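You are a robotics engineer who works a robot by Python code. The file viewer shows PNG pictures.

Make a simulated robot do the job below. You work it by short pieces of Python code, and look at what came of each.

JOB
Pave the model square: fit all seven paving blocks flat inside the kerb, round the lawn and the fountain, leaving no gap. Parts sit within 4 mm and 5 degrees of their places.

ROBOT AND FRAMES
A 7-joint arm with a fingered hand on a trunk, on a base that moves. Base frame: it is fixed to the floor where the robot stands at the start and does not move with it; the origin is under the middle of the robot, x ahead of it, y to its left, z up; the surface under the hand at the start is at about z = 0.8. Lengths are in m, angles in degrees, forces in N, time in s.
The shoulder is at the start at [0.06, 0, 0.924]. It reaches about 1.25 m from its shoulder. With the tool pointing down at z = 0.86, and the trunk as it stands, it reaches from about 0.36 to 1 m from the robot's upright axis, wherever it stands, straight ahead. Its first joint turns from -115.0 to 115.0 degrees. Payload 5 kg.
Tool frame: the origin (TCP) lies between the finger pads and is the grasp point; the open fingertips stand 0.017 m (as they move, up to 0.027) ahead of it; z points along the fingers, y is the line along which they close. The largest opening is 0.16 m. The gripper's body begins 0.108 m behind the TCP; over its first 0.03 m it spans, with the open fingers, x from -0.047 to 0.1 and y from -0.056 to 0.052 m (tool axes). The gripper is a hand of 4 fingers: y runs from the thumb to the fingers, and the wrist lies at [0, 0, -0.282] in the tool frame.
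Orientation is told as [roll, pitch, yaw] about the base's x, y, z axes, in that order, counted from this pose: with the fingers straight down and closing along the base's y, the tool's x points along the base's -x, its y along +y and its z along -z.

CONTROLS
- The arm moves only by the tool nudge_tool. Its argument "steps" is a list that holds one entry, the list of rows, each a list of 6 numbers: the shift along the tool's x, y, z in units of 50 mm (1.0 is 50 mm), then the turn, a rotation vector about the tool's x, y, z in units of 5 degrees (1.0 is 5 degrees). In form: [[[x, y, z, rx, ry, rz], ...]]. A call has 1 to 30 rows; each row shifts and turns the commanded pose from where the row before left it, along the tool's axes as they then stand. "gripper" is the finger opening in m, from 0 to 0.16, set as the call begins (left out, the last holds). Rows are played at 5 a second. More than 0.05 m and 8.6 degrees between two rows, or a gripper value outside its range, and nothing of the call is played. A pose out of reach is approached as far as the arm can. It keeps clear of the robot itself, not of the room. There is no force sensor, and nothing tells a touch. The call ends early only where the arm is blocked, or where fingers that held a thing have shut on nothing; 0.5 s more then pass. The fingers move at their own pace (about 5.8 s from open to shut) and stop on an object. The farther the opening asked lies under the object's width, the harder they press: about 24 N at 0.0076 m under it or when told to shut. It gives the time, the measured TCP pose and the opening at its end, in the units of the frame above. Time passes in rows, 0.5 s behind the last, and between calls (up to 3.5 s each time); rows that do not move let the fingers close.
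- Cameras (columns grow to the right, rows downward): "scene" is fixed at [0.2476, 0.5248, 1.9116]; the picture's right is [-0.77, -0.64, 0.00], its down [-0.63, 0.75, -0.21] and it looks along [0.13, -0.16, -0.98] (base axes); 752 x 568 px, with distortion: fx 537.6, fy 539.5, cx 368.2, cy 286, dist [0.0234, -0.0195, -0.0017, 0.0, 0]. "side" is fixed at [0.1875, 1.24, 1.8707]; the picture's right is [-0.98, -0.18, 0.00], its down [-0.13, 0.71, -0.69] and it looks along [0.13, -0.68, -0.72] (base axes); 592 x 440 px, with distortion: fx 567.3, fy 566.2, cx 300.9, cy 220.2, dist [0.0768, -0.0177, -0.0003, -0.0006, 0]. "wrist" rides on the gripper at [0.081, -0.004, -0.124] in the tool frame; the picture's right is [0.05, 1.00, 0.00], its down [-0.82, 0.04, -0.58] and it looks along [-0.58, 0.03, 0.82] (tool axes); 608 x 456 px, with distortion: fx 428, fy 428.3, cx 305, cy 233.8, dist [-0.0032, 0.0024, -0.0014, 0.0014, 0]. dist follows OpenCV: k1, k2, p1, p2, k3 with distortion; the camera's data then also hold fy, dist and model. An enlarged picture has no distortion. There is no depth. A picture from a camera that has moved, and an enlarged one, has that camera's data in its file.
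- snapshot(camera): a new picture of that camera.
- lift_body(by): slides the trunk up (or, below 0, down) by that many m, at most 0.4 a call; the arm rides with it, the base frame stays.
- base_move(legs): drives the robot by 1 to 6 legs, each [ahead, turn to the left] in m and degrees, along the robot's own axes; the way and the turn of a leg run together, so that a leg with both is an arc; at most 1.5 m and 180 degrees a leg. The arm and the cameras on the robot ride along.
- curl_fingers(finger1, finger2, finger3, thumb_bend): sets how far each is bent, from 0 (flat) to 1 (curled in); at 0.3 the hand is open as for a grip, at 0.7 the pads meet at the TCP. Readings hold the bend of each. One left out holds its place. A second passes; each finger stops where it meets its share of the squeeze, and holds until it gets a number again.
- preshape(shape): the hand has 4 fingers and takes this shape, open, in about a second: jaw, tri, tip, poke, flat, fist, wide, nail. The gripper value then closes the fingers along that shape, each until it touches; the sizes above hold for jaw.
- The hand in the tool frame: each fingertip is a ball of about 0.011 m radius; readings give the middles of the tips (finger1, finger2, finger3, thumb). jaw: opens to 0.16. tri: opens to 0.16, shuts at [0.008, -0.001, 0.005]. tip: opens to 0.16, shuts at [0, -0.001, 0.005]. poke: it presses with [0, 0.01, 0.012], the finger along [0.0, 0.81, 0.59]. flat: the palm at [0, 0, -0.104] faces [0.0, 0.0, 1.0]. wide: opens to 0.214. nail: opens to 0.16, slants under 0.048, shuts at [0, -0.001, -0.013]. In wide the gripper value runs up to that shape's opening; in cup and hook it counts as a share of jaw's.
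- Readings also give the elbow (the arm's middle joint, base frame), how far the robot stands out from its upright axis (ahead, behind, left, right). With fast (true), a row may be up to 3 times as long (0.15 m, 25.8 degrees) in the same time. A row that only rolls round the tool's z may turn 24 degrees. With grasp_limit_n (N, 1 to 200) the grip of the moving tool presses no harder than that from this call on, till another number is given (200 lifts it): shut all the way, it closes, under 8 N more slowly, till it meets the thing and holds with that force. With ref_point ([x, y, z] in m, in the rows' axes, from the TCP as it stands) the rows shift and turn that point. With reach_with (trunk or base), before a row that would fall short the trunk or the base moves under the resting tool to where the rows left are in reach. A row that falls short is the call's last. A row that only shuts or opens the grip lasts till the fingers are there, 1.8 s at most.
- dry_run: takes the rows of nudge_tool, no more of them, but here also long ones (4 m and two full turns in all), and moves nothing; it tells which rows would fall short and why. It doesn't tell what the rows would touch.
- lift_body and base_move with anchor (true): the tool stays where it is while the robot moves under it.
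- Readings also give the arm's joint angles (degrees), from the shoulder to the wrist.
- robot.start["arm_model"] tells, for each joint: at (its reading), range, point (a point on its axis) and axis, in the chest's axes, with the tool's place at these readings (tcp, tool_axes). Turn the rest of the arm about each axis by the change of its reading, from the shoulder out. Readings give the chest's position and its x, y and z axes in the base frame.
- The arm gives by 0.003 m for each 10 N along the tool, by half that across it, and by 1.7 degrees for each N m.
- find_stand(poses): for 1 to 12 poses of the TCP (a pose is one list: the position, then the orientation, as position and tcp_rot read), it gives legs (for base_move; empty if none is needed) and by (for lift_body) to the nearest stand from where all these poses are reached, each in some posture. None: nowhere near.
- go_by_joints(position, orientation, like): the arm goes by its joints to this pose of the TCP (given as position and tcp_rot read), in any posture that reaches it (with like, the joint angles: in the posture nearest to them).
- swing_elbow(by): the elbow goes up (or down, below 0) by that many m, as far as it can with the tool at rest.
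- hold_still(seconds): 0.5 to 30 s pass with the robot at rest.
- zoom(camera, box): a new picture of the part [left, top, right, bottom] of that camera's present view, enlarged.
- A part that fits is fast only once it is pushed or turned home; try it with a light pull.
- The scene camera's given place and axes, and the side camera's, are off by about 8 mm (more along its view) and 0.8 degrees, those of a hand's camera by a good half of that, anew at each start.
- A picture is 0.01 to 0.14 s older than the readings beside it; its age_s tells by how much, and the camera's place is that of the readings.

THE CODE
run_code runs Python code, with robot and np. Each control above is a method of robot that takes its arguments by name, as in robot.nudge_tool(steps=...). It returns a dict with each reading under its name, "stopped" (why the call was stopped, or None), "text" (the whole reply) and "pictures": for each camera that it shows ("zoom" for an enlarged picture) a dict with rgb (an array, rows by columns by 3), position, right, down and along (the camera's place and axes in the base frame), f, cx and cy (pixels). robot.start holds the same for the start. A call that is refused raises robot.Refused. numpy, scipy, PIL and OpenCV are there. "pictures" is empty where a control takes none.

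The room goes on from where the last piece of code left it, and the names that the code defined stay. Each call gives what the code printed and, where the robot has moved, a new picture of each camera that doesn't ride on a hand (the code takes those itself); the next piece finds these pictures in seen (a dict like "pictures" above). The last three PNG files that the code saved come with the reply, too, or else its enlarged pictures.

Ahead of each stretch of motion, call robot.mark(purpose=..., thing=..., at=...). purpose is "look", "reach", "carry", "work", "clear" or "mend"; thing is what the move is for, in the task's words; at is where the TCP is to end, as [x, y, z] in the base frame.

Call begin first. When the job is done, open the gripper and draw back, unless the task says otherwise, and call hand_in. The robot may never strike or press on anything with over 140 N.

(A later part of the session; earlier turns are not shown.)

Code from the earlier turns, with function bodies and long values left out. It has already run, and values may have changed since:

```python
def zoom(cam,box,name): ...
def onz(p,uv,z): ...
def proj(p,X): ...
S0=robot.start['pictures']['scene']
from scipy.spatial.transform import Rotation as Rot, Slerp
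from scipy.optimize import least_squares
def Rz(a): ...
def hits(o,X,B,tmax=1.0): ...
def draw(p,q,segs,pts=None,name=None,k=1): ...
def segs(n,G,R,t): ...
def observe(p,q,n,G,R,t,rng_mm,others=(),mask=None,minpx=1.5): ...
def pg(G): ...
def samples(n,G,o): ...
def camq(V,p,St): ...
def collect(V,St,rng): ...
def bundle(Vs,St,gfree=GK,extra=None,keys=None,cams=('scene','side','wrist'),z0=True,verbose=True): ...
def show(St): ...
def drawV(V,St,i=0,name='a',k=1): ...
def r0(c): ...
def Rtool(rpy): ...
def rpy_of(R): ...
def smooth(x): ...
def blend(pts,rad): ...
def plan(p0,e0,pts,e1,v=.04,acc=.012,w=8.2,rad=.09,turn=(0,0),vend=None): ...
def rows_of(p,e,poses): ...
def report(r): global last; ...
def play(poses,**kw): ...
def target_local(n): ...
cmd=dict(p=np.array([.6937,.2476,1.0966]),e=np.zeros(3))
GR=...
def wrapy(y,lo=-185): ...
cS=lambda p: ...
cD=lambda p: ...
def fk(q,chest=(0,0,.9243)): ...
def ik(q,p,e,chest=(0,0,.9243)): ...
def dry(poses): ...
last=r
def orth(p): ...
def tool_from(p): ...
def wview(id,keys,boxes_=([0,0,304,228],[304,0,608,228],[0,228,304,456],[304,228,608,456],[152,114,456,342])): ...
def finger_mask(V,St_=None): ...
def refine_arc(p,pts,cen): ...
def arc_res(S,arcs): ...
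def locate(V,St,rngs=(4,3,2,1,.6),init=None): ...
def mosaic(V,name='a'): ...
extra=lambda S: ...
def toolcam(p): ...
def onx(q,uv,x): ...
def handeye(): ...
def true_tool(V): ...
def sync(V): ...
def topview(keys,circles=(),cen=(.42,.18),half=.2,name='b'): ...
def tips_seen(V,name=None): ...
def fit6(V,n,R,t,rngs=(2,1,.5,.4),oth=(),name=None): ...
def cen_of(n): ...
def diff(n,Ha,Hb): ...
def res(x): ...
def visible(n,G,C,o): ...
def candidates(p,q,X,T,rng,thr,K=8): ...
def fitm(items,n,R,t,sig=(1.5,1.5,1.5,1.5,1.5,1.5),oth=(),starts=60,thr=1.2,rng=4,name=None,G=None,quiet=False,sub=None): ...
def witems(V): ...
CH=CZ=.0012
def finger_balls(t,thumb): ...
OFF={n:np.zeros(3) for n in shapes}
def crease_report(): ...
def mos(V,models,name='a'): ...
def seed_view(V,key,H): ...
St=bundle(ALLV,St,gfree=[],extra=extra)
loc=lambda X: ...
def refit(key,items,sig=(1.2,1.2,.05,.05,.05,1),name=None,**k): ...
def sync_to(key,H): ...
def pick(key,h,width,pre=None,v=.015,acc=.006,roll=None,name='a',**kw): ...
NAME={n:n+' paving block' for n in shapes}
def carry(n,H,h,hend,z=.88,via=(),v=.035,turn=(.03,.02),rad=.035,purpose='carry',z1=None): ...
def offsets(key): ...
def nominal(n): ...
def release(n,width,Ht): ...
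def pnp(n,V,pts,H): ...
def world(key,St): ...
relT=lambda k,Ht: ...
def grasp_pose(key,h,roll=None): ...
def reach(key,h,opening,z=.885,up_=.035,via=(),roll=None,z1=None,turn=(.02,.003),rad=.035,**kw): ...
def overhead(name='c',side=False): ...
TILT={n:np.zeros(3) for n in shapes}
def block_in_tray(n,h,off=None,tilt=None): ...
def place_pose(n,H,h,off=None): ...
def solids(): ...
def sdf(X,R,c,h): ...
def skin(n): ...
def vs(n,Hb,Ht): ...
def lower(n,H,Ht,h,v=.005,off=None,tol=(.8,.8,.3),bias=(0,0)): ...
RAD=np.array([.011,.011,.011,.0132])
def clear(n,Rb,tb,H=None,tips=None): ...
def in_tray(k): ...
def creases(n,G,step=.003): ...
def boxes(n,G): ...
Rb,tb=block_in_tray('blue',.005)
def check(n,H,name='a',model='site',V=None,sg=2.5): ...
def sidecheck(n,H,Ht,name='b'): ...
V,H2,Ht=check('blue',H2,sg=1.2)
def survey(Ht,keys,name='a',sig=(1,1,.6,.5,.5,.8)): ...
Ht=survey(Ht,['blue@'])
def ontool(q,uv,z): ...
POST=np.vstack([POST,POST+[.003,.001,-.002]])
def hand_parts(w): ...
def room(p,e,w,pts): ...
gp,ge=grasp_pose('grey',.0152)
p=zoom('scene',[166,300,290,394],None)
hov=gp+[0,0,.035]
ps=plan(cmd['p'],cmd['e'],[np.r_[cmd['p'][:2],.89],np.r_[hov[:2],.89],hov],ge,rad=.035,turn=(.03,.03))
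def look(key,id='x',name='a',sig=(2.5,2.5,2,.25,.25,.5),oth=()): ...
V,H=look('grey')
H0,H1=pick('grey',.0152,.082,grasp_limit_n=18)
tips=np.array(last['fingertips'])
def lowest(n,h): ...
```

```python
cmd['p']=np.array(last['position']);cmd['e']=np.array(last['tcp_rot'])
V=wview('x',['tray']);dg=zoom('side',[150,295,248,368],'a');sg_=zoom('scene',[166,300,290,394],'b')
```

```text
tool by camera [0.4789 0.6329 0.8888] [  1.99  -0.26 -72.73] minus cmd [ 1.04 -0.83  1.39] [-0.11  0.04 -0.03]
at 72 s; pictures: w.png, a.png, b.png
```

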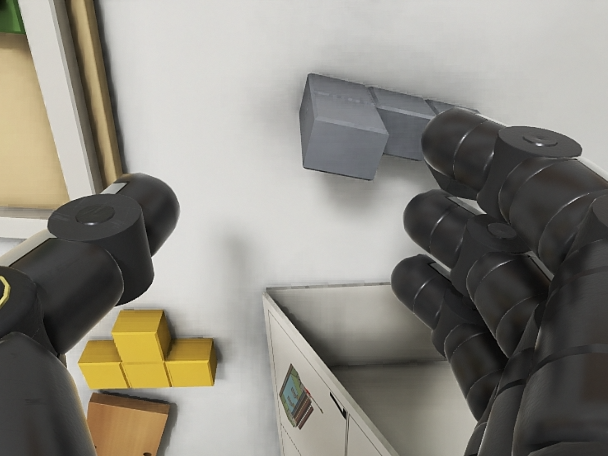

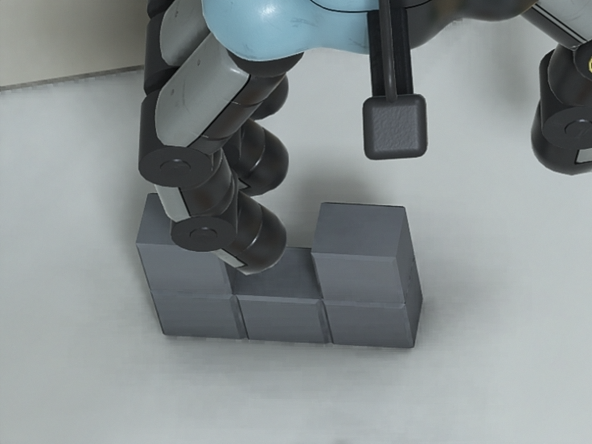

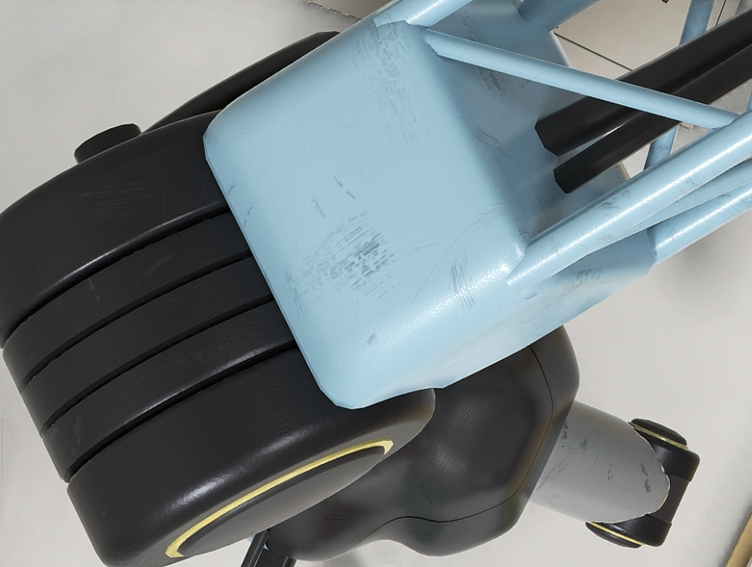

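```python
q=cD(dg)
pts=[((414,348),0,2,1,1,0),((164,333),0,0,-1,1,0),((423,297),0,2,1,1,1),((397,256),1,2,1,-1,0),((406,206),1,2,1,-1,1),((322,202),1,2,-1,-1,1),((312,252),1,2,-1,-1,0),((136,242),1,0,-1,-1,0),((148,193),1,0,-1,-1,1)]
R0=Rz(-174)@Rot.from_euler('x',-90,degrees=True).as_matrix();t0=np.array([.565,.66,.815]);print(R0)
def res(x):
    R=Rz(x[2])@R0;t=np.r_[t0[:2]+x[:2],St['z0']-CZ+.0145]
    return np.concatenate([proj(q,R@np.array([c*.03+sx*.0145,-r*.03+sy*.0145,l*.0196])+t)[0]-uv for uv,r,c,sx,sy,l in pts])
r=least_squares(res,np.zeros(3));print(r.x,r.fun.round(1));Rg=Rz(r.x[2])@R0;tg=np.r_[t0[:2]+r.x[:2],St['z0']-CZ+.0145];gyaw=-174+r.x[2]
piv=Rg@[.03,.0145,-CZ]+tg;fall=-Rg[:,2];print('pivot',piv,'fall dir',fall,gyaw)
q0=cS(S0);pl=zoom('side',[90,355,245,440],'a')
for uv in[(218.5,396),(238,424),(166,436),(128,361),(158,365)]:
    X=onz(q0,uv,.808);print('plank',X,'along fall',((X-piv)@fall).round(4),'across',((X-piv)@Rg[:,0]).round(4))
draw(dg,q,segs('grey',St['G'],Rg,tg),None,'b',2);
```

```text
[[-0.9945  0.      0.1045]
 [-0.1045 -0.     -0.9945]
 [ 0.     -1.      0.    ]]
[-0.0123  0.0103  1.3003] [ 0.8 -1.4 -0.2 -0.1  0.7  0.7 -0.7  0.2 -0.3  0.5 -0.3  0.1 -0.6 -0.3  0.2  0.3  0.5 -0. ]
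pivot [0.5228 0.6676 0.8002] fall dir [-0.1271  0.9919 -0.    ] -172.69967610032364
plank [0.4918 0.7145 0.808 ] along fall 0.0504 across 0.0247
plank [0.4245 0.7291 0.808 ] along fall 0.0734 across 0.0896
plank [0.5179 0.8375 0.808 ] along fall 0.1691 across -0.0168
plank [0.681  0.7825 0.808 ] along fall 0.0938 across -0.1716
plank [0.6286 0.7489 0.808 ] along fall 0.0672 across -0.1153
at 72 s; pictures: a.png, b.png
```

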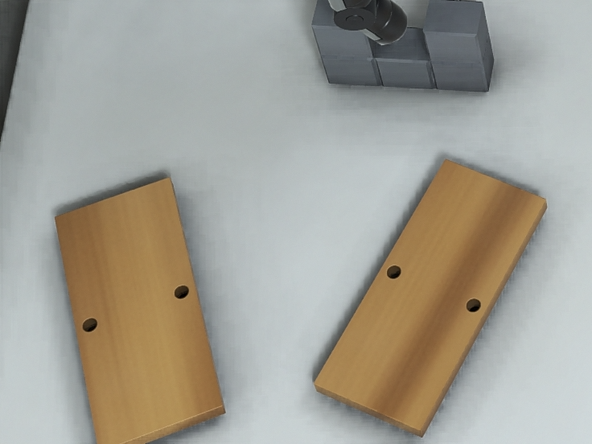

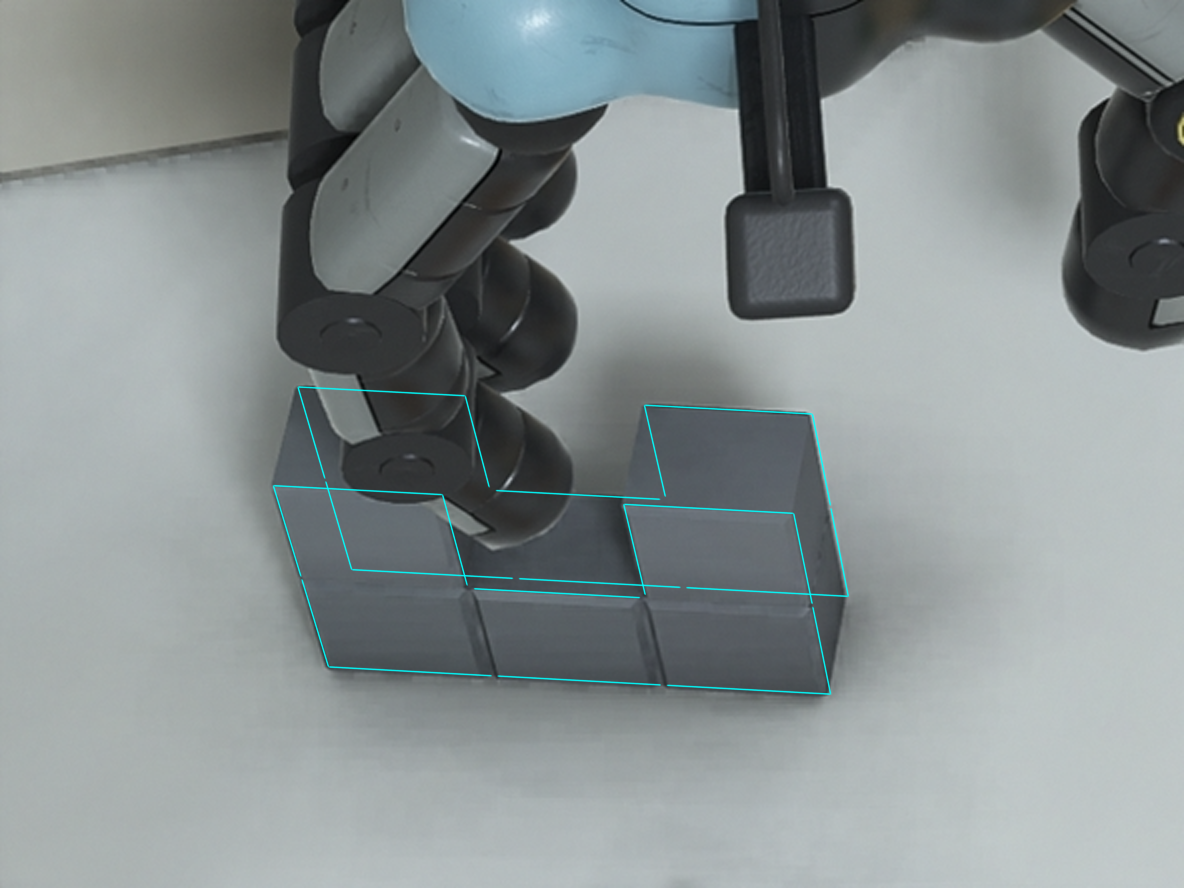

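```python
t,R=tool_from(V['full']);cmd['p']=(t+cmd['p'])/2+[.001,0,0];cmd['e']=rpy_of(R)+[.05,.16,.03]
e0=np.array([.9,0,gyaw+90])
def pinch_pose(al,h,pitch=0):
    e=e0+[0,pitch,0];return piv+fall*al/1000+[0,0,h/1000]-Rtool(e)@[0,0,.005],e
gp,ge=pinch_pose(-16,45.5);print(gp,ge,(Rtool(e0+[0,-30,0])@[0,0,-1])@fall)
ARC=[(-18,48,-4),(-22,49.3,-11),(-24,49.5,-19),(-20,47.8,-27),(-11,47,-31),(-1,43.8,-27),(7.5,38.7,-20),(14.2,32.5,-13),(19.3,25.8,-7),(22.3,20.5,-3),(23.7,17.6,-1),(24,16.8,0)]
print([min(room(*pinch_pose(*a),.108,POST).values()) for a in ARC])
robot.mark(purpose='mend',thing=NAME['grey'],at=gp.tolist())
ps=plan(cmd['p'],cmd['e'],[np.r_[gp[:2],.893],gp+[0,0,.031]],ge,v=.02,acc=.008,rad=.02)
play(ps,gripper=.108,grasp_limit_n=14)
V=wview('x',['tray']);Rt=Rtool(cmd['e'])
def visible_any(n,G,C,o): return ~hits(o,C[:,:3]+C[:,6:9]*.0003+np.outer(np.where(C[:,9]>0,.0003,-.0003),[0,0,1]),boxes(n,G),1)
def fit_any(*a,**k):
    global visible
    v=visible;visible=visible_any
    try: return fitm(*a,**k)
    finally: visible=v
Hn=(Rt.T@Rg,Rt.T@(tg-cmd['p']));H=fit_any(witems(V),'grey',*Hn,sig=(2,2,2,.3,.6,.3),starts=500,rng=6,name='a');diff('grey',Hn,H)
```

```text
[0.5247 0.6518 0.8507] [  0.9      0.     -82.6997] 0.4999383162408299
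[59, 70, 80, 90, 97, 106, 113, 103, 93, 86, 82, 80]
rows 6 t 73.1 stopped None pos [0.5243, 0.6516, 0.8796] rot [0.9, -0.3, -82.7] | minus cmd mm [-0.4 -0.2 -2.1] [ 0.  -0.3 -0. ] width 0.1046
  tips [[0.0298, 0.0638, 0.0054], [-0.0003, 0.0636, 0.0078], [-0.0301, 0.064, 0.0062], [0.0001, -0.0658, 0.0049]] bend [0.43, 0.43, 0.43, 0.45] joints [-13.4, 49.1, 34.8, 60.2, -27.1, 77.3, 56.7] chest [-0.0767, -0.0119, 0.9234]
tool by camera [0.5239 0.6532 0.8799] [  0.85  -0.19 -82.57] minus cmd [-0.79  1.48 -1.72] [-0.05 -0.19  0.13]
fit grey n 281 inl 0.9 rms 0.026 alt 0.62 moved [ 0.73 -0.51 -0.14 -0.16  0.08  0.  ] sd [0.02 0.08 0.04 0.07 0.05 0.07]
  shift in tool frame mm [ 0.14 -0.73 -0.52] turn [-0.    0.16  0.08]
at 73 s; pictures: scene, side, w.png, a.png
```

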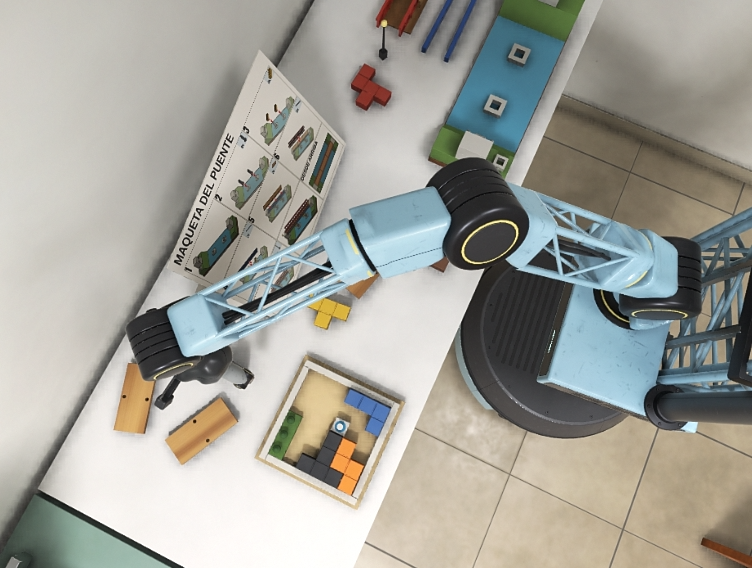

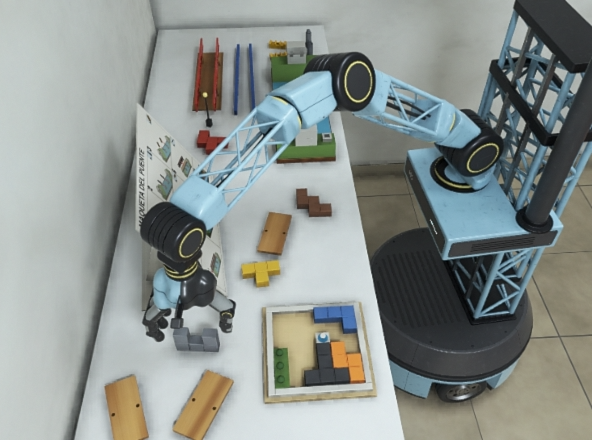

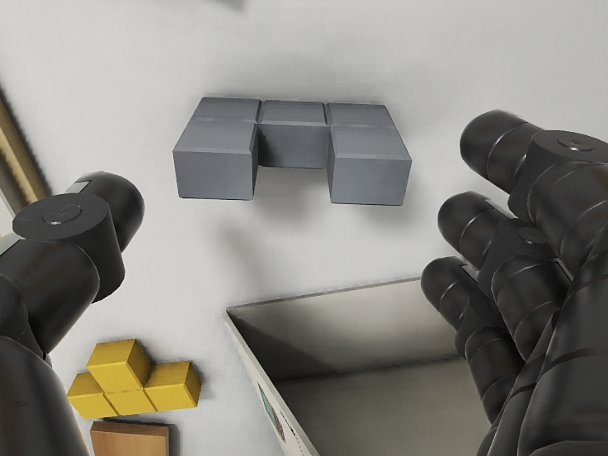

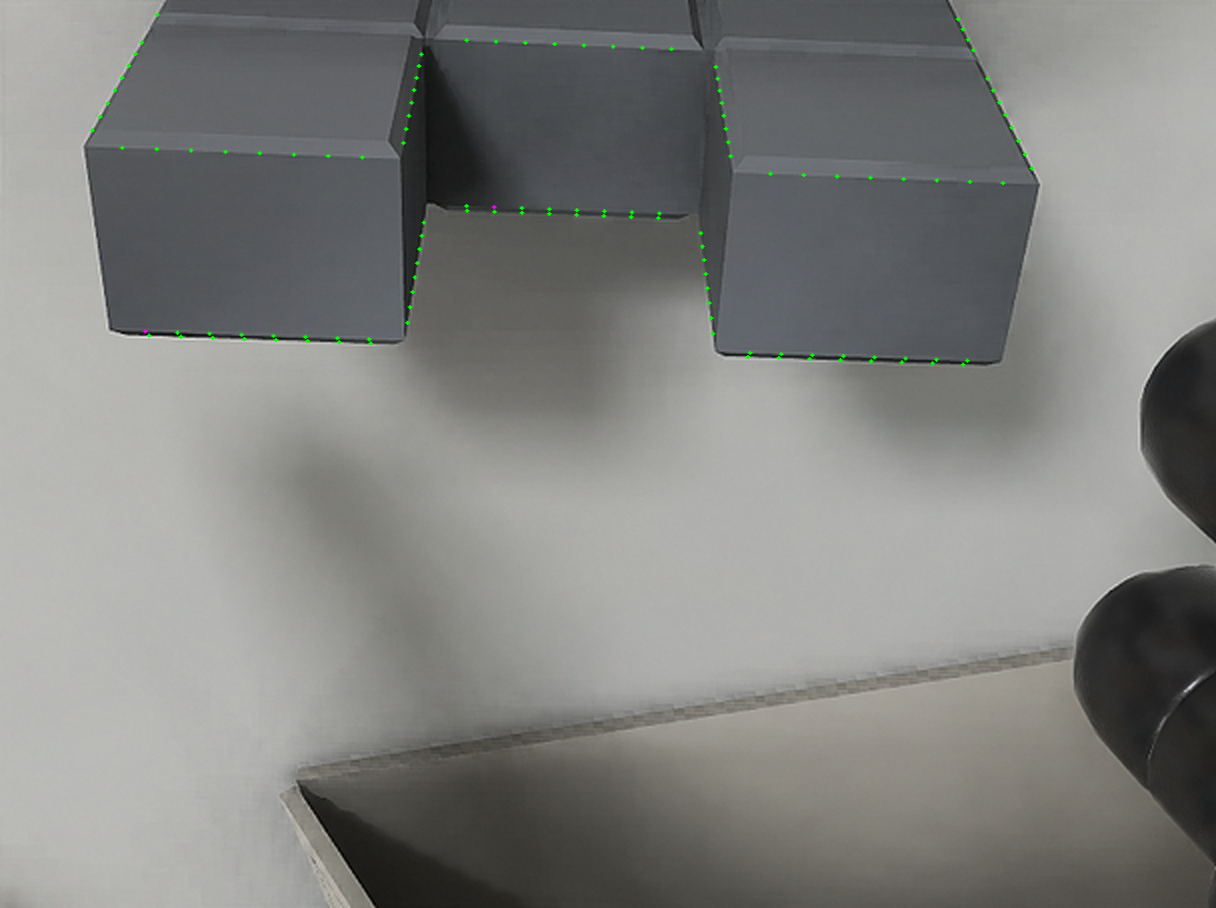

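```python
def sync_RT(R,t,H):
    Rt=R@H[0].T;tt=t-Rt@H[1];e=rpy_of(Rt);e[2]=cmd['e'][2]+(e[2]-cmd['e'][2]+180)%360-180
    print('seen tool minus cmd',((tt-cmd['p'])*1000).round(2),(e-cmd['e']).round(2));cmd['p'],cmd['e']=tt,e
sync_RT(Rg,tg,H)
def pinch_pose(al,h,pitch=0):
    e=e0+[0,pitch,0];return piv+fall*al/1000+[0,0,h/1000]-Rtool(e)@[-.0007,-.0003,.0058],e
gp,ge=pinch_pose(-15.7,45.5)
play(plan(cmd['p'],cmd['e'],[gp],ge,v=.012,acc=.006))
V=wview('x',['tray']);Rt=Rtool(cmd['e']);Hn=(Rt.T@Rg,Rt.T@(tg-cmd['p']));H0=fit_any(witems(V),'grey',*Hn,sig=(1,1,1,.3,.5,.3),starts=200);diff('grey',Hn,H0)
tb_=np.array([(H0[0].T@(t+[-.0007,0,.0009]-H0[1])*1000).round(1) for t in V['tips']]);print(tb_)
if 12<tb_[1,2]<16.3:
    r=robot.curl_fingers(finger2=.6,thumb_bend=.6);report(r)
    V=wview('x',['tray']);H1=fit_any(witems(V),'grey',*H0,sig=(2,1,1,.7,.7,.5),starts=400,rng=6,name='a');diff('grey',H0,H1)
    print(np.array([(H1[0].T@(t+[-.0007,0,.0009]-H1[1])*1000).round(1) for t in V['tips']]))
zoom('side',[145,290,245,365],'b');
```

```text
seen tool minus cmd [ 0.75  0.11 -0.47] [-0.   -0.16  0.08]
rows 5 t 74.5 stopped None pos [0.5225, 0.6525, 0.8511] rot [0.9, -0.3, -82.7] | minus cmd mm [-2.4 -0.3 -0.4] [ 0.  -0.3 -0. ] width 0.1046
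  tips [[0.0298, 0.0638, 0.0054], [-0.0003, 0.0636, 0.0078], [-0.0301, 0.064, 0.0062], [0.0001, -0.0658, 0.0049]] bend [0.43, 0.43, 0.43, 0.45] joints [-13.5, 49.9, 34.0, 62.5, -27.3, 74.4, 57.3] chest [-0.0766, -0.012, 0.9234]
tool by camera [0.5218 0.6534 0.851 ] [  0.88  -0.22 -82.54] minus cmd [-3.04  0.6  -0.48] [-0.02 -0.22  0.16]
fit grey n 313 inl 0.82 rms 0.035 alt 0.75 moved [-1.94  0.4   0.41 -0.19  0.13 -0.05] sd [0.02 0.06 0.04 0.06 0.05 0.06]
  shift in tool frame mm [-0.4   1.93  0.43] turn [0.05 0.19 0.13]
[[-32.1 -31.9 -15.9]
 [-32.  -29.6  14.2]
 [-32.5 -31.3  44. ]
 [ 97.4 -30.4  14.1]]
t 75.8 stopped None pos [0.5225, 0.653, 0.8519] rot [0.9, -0.3, -82.7] | minus cmd mm [-2.4  0.2  0.4] [ 0.  -0.3 -0. ] width 0.1003
  tips [[0.0298, 0.0638, 0.0054], [-0.0007, 0.0601, 0.0073], [-0.0301, 0.064, 0.0062], [-0.0008, -0.0473, 0.0064]] bend [0.43, 0.45, 0.43, 0.56] joints [-13.4, 49.9, 34.1, 62.4, -27.3, 74.4, 57.3] chest [-0.0767, -0.012, 0.9234]
tool by camera [0.5226 0.6537 0.8522] [  0.9   -0.13 -82.55] minus cmd [-2.25  0.89  0.7 ] [-0.   -0.13  0.15]
fit grey n 316 inl 0.78 rms 0.035 alt 0.64 moved [-5.08  0.16  0.12  0.04 -0.03  0.03] sd [0.02 0.07 0.04 0.07 0.05 0.06]
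  shift in tool frame mm [-0.13  5.08  0.25] turn [-0.03 -0.04 -0.03]
[[-27.  -32.1 -16. ]
 [-23.4 -30.2  14.5]
 [-27.4 -31.4  43.9]
 [ 84.  -29.3  14.8]]
at 76 s; pictures: scene, side, w.png, a.png, b.png
```

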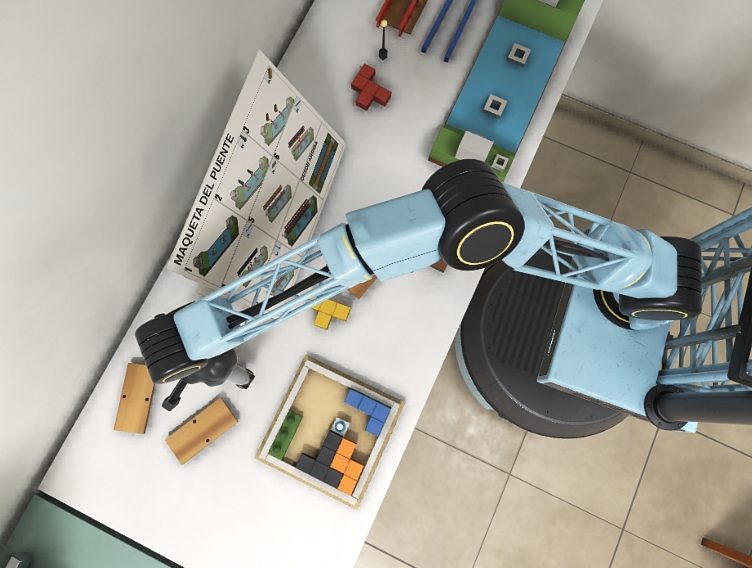

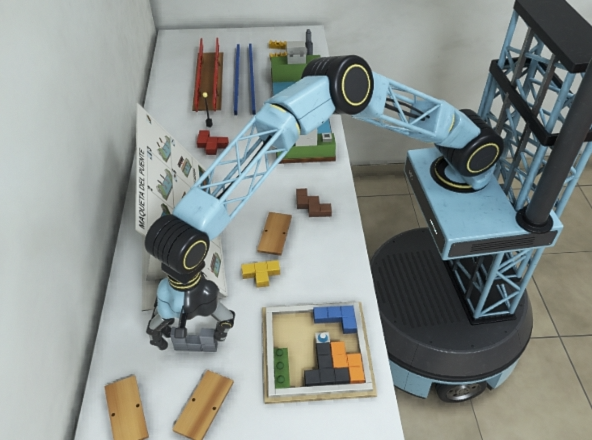

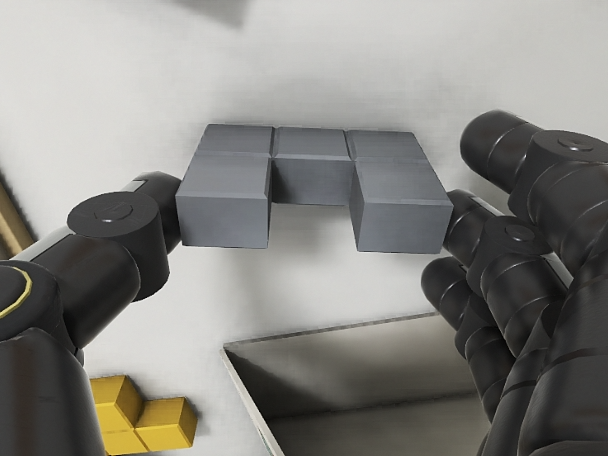

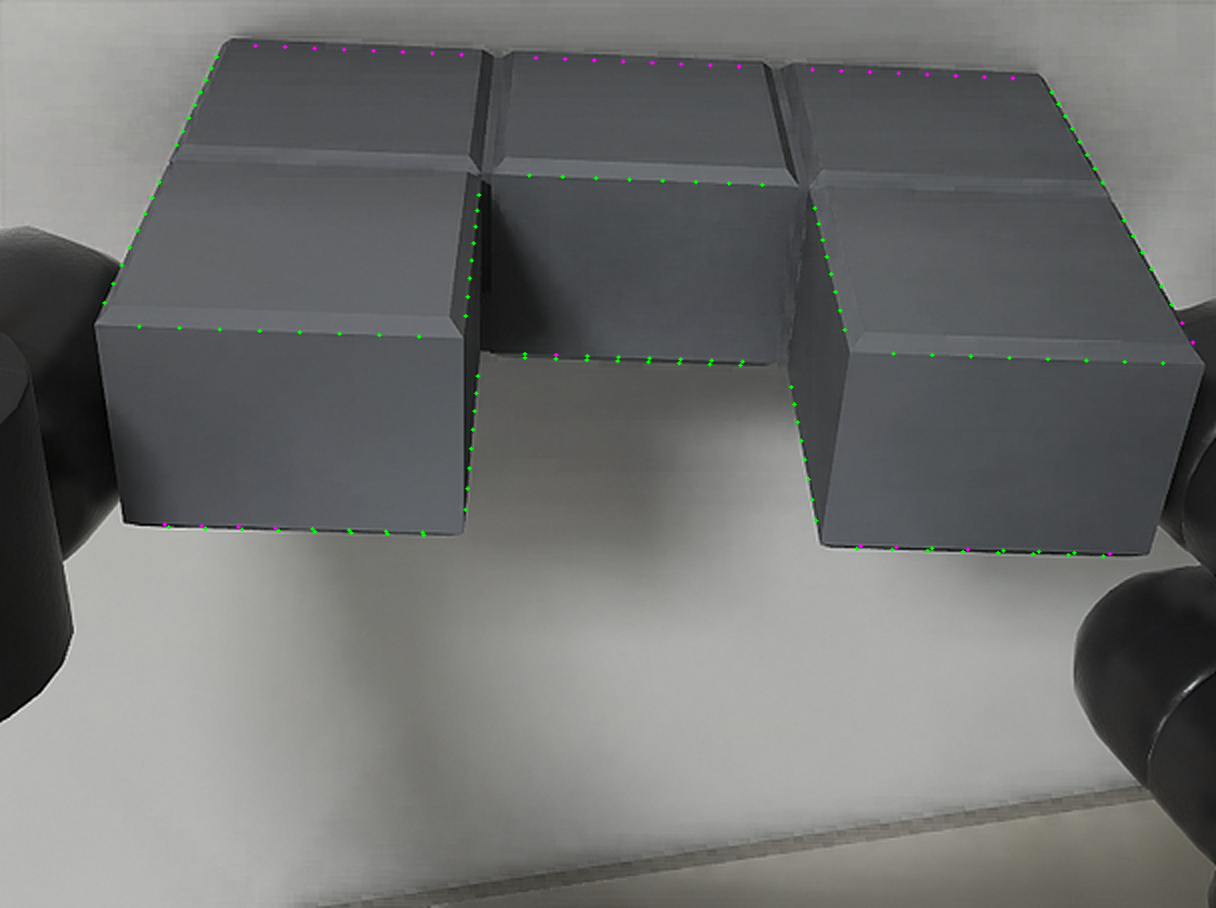

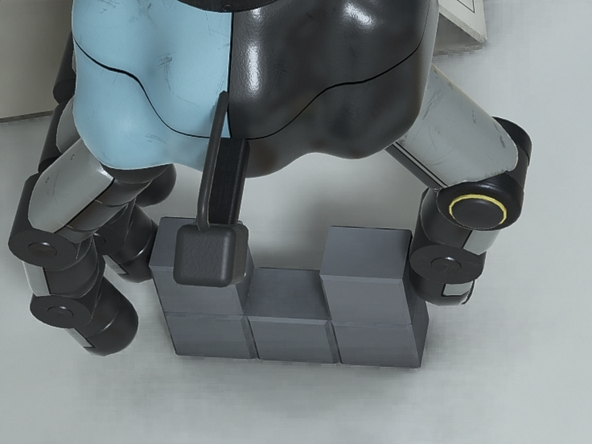

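```python
sync_RT(Rg,tg,H0);cmd['p'][2]+=.00025
lat=((cmd['p']-pinch_pose(-15.7,45.5)[0])@Rg[:,0])*Rg[:,0]
ARC=[(-17,46.5,-2),(-20,48,-7),(-23,48.6,-13),(-24,48.6,-19),(-20,46.8,-25),(-11,45.9,-29),(-1,42.8,-26),(7.5,37.8,-20),(14,31.8,-13),(18.8,25.3,-7),(21.6,20.2,-3),(22.8,17.3,-1),(23,16.3,0)]
ps=[(pinch_pose(*a)[0]+lat,pinch_pose(*a)[1]) for a in ARC]
t=robot.dry_run(steps=[rows_of(cmd['p'],cmd['e'],ps)])['text'];assert t.startswith('every row'),t
robot.mark(purpose='mend',thing=NAME['grey'],at=ps[-1][0].tolist())
play(ps)
V=wview('x',['tray']);zoom('side',[145,295,245,370],'b')
Rt=Rtool(cmd['e']);Rb=Rz(gyaw);tb=cmd['p']+Rt@[-.0007,.0068,.0058]-Rb@[.03,-.0298,.0146]
Hn=(Rt.T@Rb,Rt.T@(tb-cmd['p']));H0=fitm(witems(V),'grey',*Hn,sig=(1.5,2,1.5,2,1,1.5),starts=600,rng=6,name='a');diff('grey',Hn,H0)
print(np.array([(H0[0].T@(t+[-.0007,0,.0009]-H0[1])*1000).round(1) for t in V['tips']]))
```

```text
seen tool minus cmd [-1.97  0.23  0.44] [ 0.05 -0.19  0.13]
Traceback (most recent call last):
  File "code63", line 6, in <module>
    t=robot.dry_run(steps=[rows_of(cmd['p'],cmd['e'],ps)])['text'];assert t.startswith('every row'),t
                                                                          ~~~~~~~~~~~~^^^^^^^^^^^^^
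AssertionError: would fall short: row 6 (row 6: the arm would meet the robot's body; short by 0.009 m and 4.0 degrees; another posture of the arm reaches the last pose; with reach_with the robot looks for a place from which the rows are in reach)
fingertips at the last pose, as now bent (base frame): [[0.578, 0.728, 0.817], [0.578, 0.698, 0.816], [0.585, 0.668, 0.816], [0.472, 0.684, 0.815]]
at 76 s; pictures: scene, side
```

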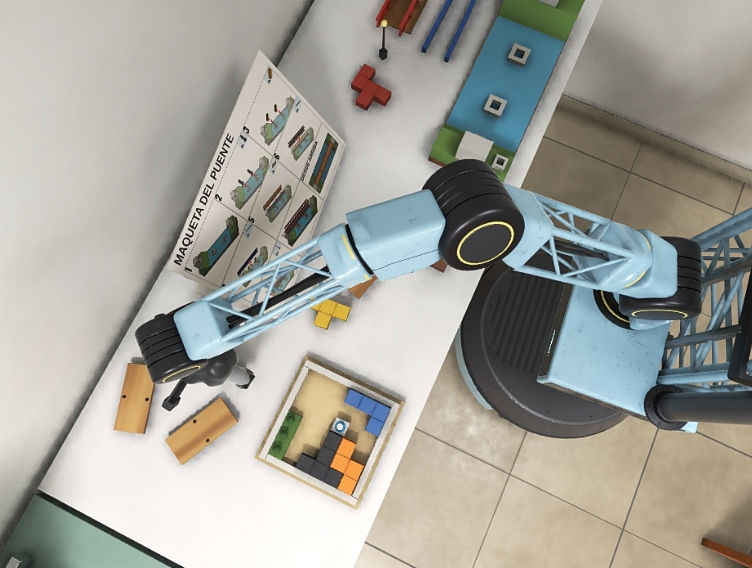

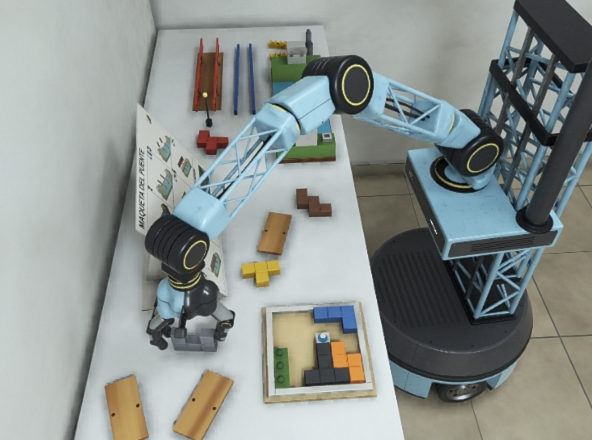

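```python
ARC=[(-17,46.5,-2),(-20,48,-7),(-23,48.6,-13),(-24,48.6,-19),(-20,46.6,-23),(-11,45.7,-23),(-1,42.8,-22),(7.5,37.8,-18),(14,31.8,-13),(18.8,25.3,-7),(21.6,20.2,-3),(22.8,17.3,-1),(23,16.3,0)]
ps=[(pinch_pose(*a)[0]+lat,pinch_pose(*a)[1]) for a in ARC]
t=robot.dry_run(steps=[rows_of(cmd['p'],cmd['e'],ps)])['text'];assert t.startswith('every row'),t
robot.mark(purpose='mend',thing=NAME['grey'],at=ps[-1][0].tolist())
play(ps)
V=wview('x',['tray']);zoom('side',[145,295,245,370],'b')
Rt=Rtool(cmd['e']);Rb=Rz(gyaw);tb=cmd['p']+Rt@[-.0007,.0068,.0058]-Rb@[.03,-.0298,.0146]
Hn=(Rt.T@Rb,Rt.T@(tb-cmd['p']));H0=fitm(witems(V),'grey',*Hn,sig=(1.5,2,1.5,2,1,1.5),starts=600,rng=6,name='a');diff('grey',Hn,H0)
print(np.array([(H0[0].T@(t+[-.0007,0,.0009]-H0[1])*1000).round(1) for t in V['tips']]))
```

```text
rows 13 t 79.2 stopped None pos [0.5179, 0.6901, 0.8222] rot [1.0, -0.1, -82.9] | minus cmd mm [-0.1 -0.8 -0.1] [ 0.1 -0.1 -0.2] width 0.0981
  tips [[0.0298, 0.0638, 0.0054], [-0.0002, 0.062, 0.0072], [-0.0301, 0.064, 0.0062], [0.0001, -0.0451, 0.0058]] bend [0.43, 0.44, 0.43, 0.57] joints [-14.8, 55.8, 38.9, 57.0, -33.2, 76.0, 60.7] chest [-0.0767, -0.0122, 0.9237]
tool by camera [0.5179 0.6919 0.8232] [  0.97  -0.07 -82.75] minus cmd [-0.14  0.94  0.92] [ 0.07 -0.07 -0.05]
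fit grey n 577 inl 0.89 rms 0.041 alt 0.61 moved [-2.7  -0.72 -1.07 -0.27 -0.15 -0.55] sd [0.02 0.05 0.05 0.06 0.06 0.04]
  shift in tool frame mm [0.72 2.67 1.11] turn [0.15 0.26 0.55]
[[-23.8 -59.5  16. ]
 [-22.3 -29.4  14.3]
 [-24.6   0.4  15.5]
 [ 84.8 -28.7  13.7]]
at 79 s; pictures: scene, side, w.png, b.png, a.png
```

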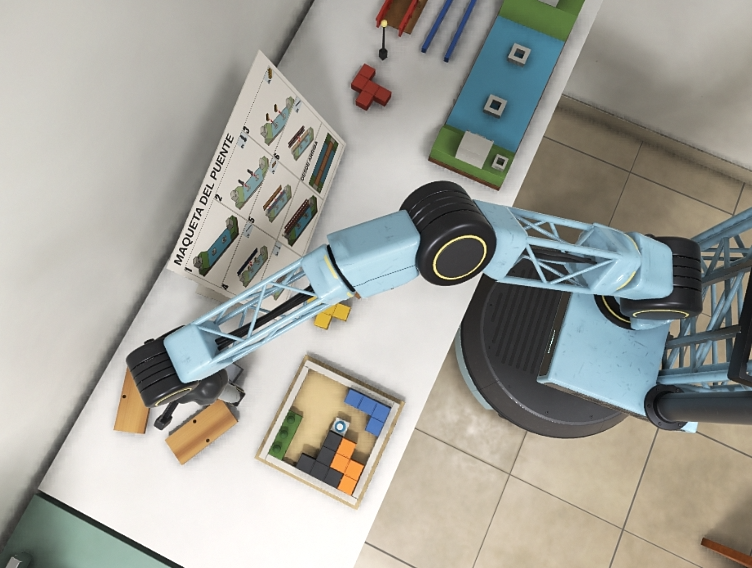

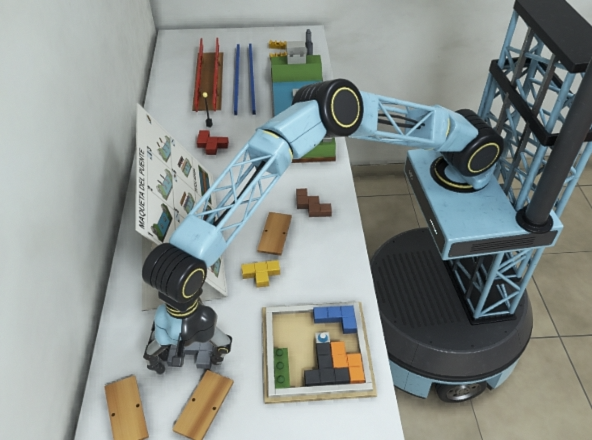

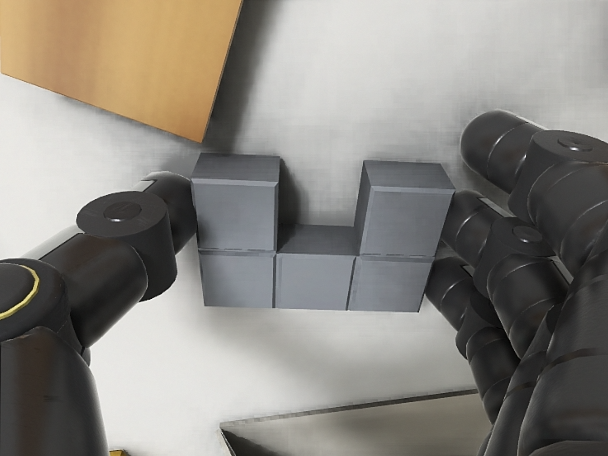

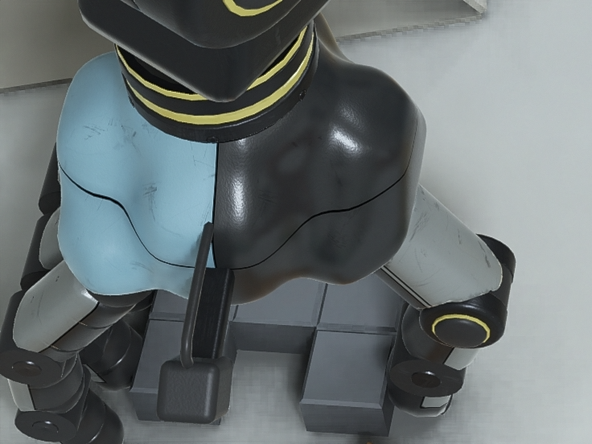

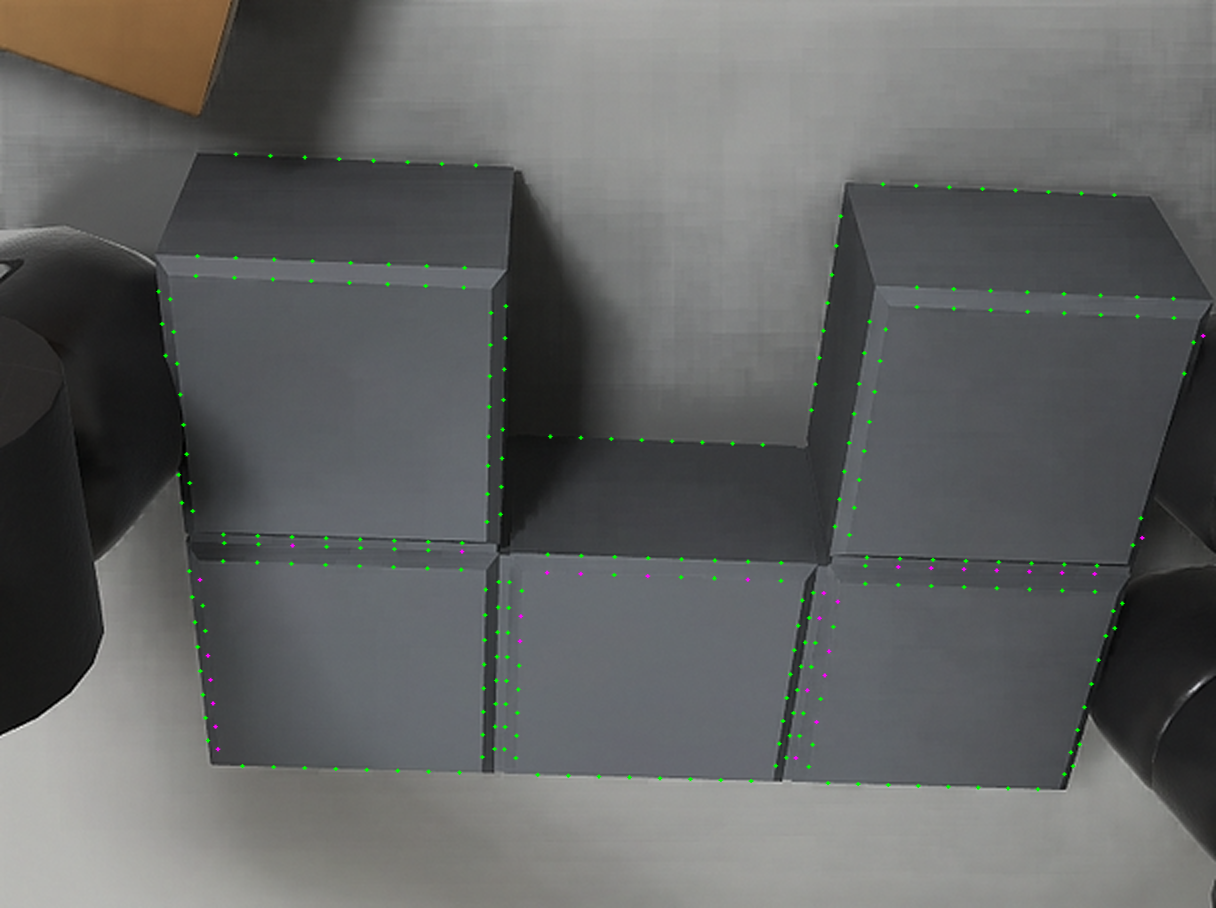

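```python
r=robot.curl_fingers(finger3=.55);report(r)
V=wview('x',['tray']);H1=fitm(witems(V),'grey',*H0,sig=(2,1,1,.7,.7,1.2),starts=500,rng=6);diff('grey',H0,H1)
play(plan(cmd['p'],cmd['e'],[cmd['p']+[0,0,.010]],cmd['e'],v=.004,acc=.002),grasp_limit_n=22)
V=wview('x',['tray']);H2=fitm(witems(V),'grey',*H1,sig=(2,1,1,1.5,.7,1),starts=500,rng=6,name='a');diff('grey',H1,H2)
print(np.array([(H2[0].T@(t+[-.0007,0,.0009]-H2[1])*1000).round(1) for t in V['tips']]));zoom('side',[145,295,245,370],'b');
```

```text
t 80.0 stopped None pos [0.5183, 0.6901, 0.8222] rot [1.0, -0.1, -82.9] | minus cmd mm [ 0.3 -0.8 -0.1] [ 0.1 -0.1 -0.2] width 0.0986
  tips [[0.0298, 0.0638, 0.0054], [-0.0002, 0.062, 0.0072], [-0.0299, 0.0619, 0.0071], [0.0002, -0.0454, 0.0072]] bend [0.43, 0.44, 0.44, 0.57] joints [-14.8, 55.8, 39.0, 57.0, -33.2, 75.9, 60.7] chest [-0.0767, -0.012, 0.9237]
tool by camera [0.5183 0.6919 0.8232] [  1.01  -0.04 -82.7 ] minus cmd [0.29 0.94 0.98] [ 0.11 -0.04 -0.  ]
fit grey n 573 inl 0.9 rms 0.043 alt 0.64 moved [ 0.47  0.01 -0.19  0.34 -0.02 -0.14] sd [0.02 0.05 0.05 0.06 0.06 0.04]
  shift in tool frame mm [ 0.   -0.48  0.18] turn [ 0.02 -0.35  0.13]
rows 5 t 81.5 stopped None pos [0.5184, 0.6902, 0.8316] rot [0.8, 0.3, -82.7] | minus cmd mm [ 0.4 -0.7 -0.7] [-0.1  0.3 -0. ] width 0.0987
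  tips [[0.0298, 0.0638, 0.0054], [-0.0002, 0.062, 0.0072], [-0.0299, 0.0619, 0.0071], [0.0002, -0.0454, 0.0072]] bend [0.43, 0.44, 0.44, 0.57] joints [-14.7, 55.3, 39.0, 56.9, -32.8, 76.5, 60.5] chest [-0.0766, -0.0119, 0.9237]
tool by camera [0.5164 0.6906 0.8324] [  0.89   0.19 -82.83] minus cmd [-1.62 -0.35  0.15] [-0.01  0.19 -0.13]
fit grey n 596 inl 0.85 rms 0.039 alt 0.63 moved [ 0.21 -0.57 -0.6  -2.29  0.37 -0.08] sd [0.02 0.05 0.05 0.06 0.06 0.04]
  shift in tool frame mm [ 0.57 -0.22  0.62] turn [-0.4   2.28  0.12]
[[-24.4 -59.6  14.9]
 [-23.1 -29.6  14.2]
 [-23.4   0.1  15.4]
 [ 84.3 -28.5  12.9]]
at 81 s; pictures: scene, side, w.png, a.png, b.png
```

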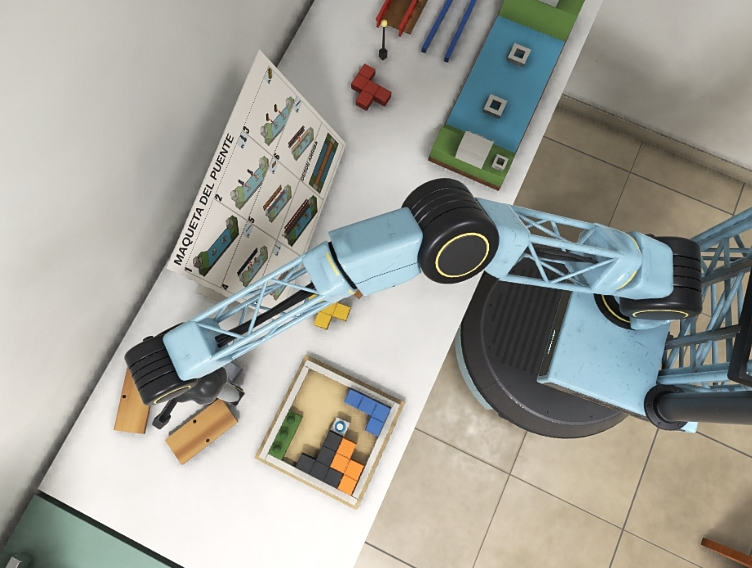

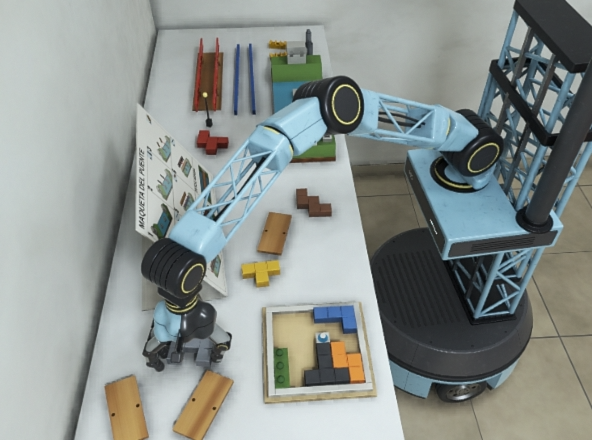

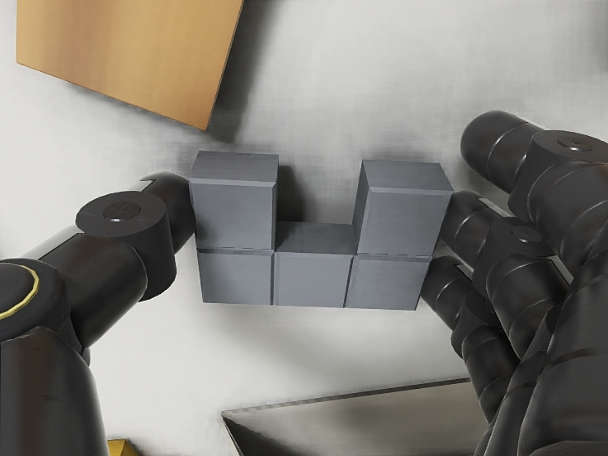

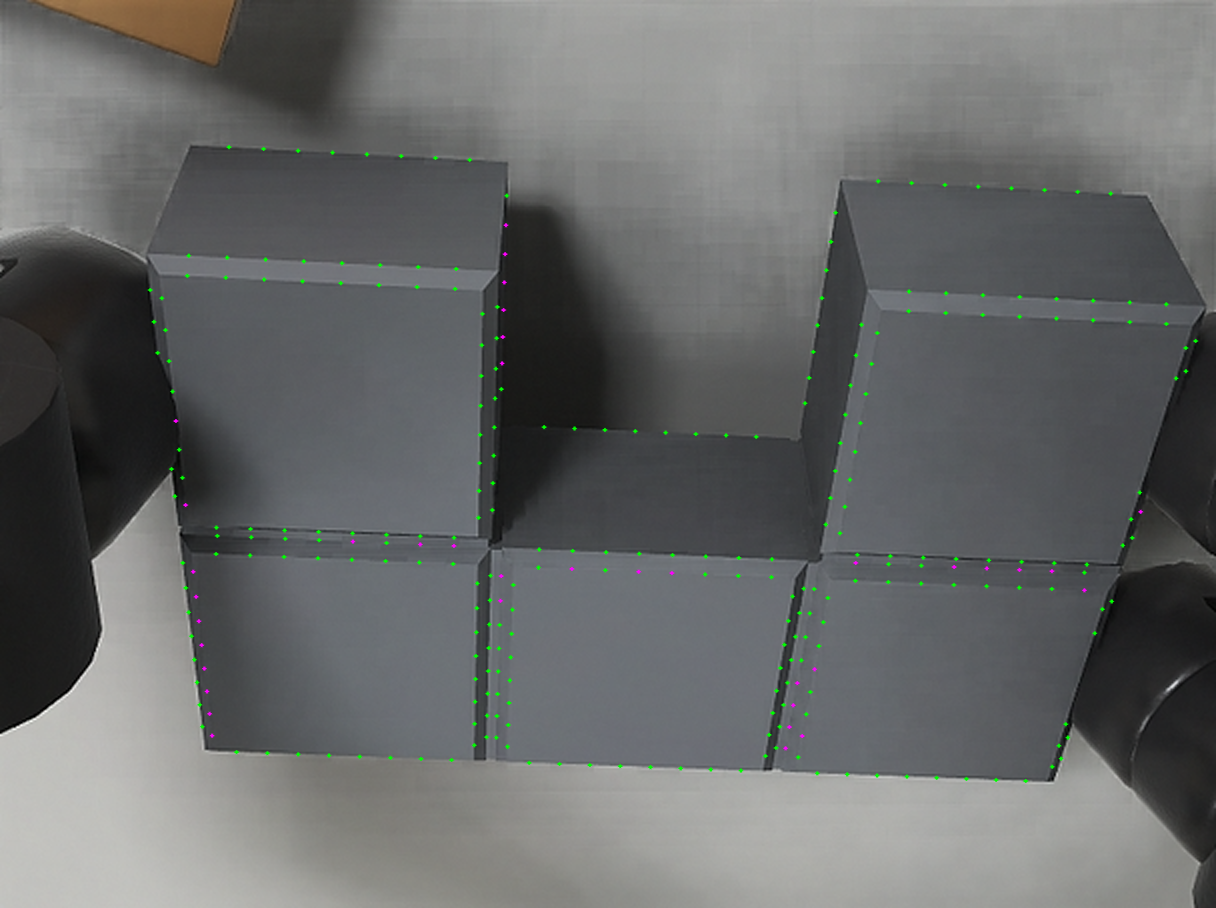

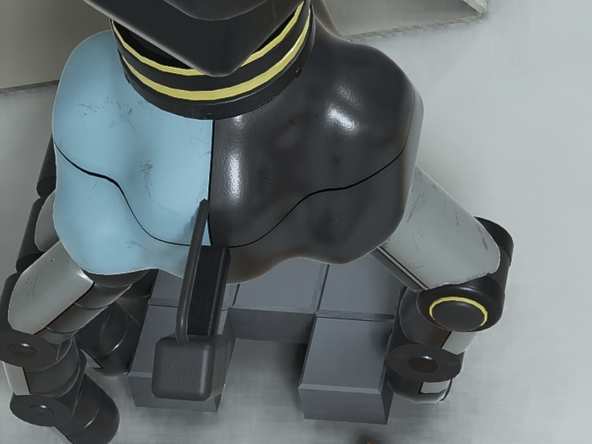

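```python
pp,pe=place_pose('grey',H2,.0045)
robot.mark(purpose='carry',thing=NAME['grey'],at=pp.tolist())
play(plan(cmd['p'],cmd['e'],[[.474,.655,.839]],cmd['e']+(pe-cmd['e'])*[0,.4,.4],v=.015,acc=.006))
V=wview('x',['tray']);H3=fitm(witems(V),'grey',*H2,sig=(1,1,1,2,.7,1),starts=500,rng=6,name='a');diff('grey',H2,H3)
print(np.array([(H3[0].T@(t+[-.0007,0,.0009]-H3[1])*1000).round(1) for t in V['tips']]))
```

```text
rows 7 t 83.3 stopped None pos [0.4729, 0.6538, 0.8372] rot [0.8, -0.9, -79.7] | minus cmd mm [-1.1 -1.2 -1.8] [-0.1  -0.   -0.26] width 0.0987
  tips [[0.0298, 0.0638, 0.0054], [-0.0002, 0.062, 0.0072], [-0.0299, 0.0619, 0.0071], [0.0002, -0.0454, 0.0072]] bend [0.43, 0.44, 0.44, 0.57] joints [-11.1, 48.9, 41.0, 70.0, -32.6, 72.4, 61.7] chest [-0.0766, -0.0119, 0.9235]
tool by camera [0.4728 0.6531 0.8379] [  0.71  -0.97 -79.78] minus cmd [-1.2  -1.89 -1.15] [-0.19 -0.07 -0.34]
fit grey n 596 inl 0.87 rms 0.04 alt 0.63 moved [ 0.01 -0.02 -0.04 -0.11  0.02 -0.  ] sd [0.02 0.05 0.05 0.06 0.06 0.04]
  shift in tool frame mm [ 0.02 -0.01  0.04] turn [-0.02  0.11  0.  ]
[[-24.4 -59.7  14.8]
 [-23.1 -29.6  14.2]
 [-23.4   0.1  15.5]
 [ 84.3 -28.5  13. ]]
at 83 s; pictures: scene, side, w.png, a.png
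```

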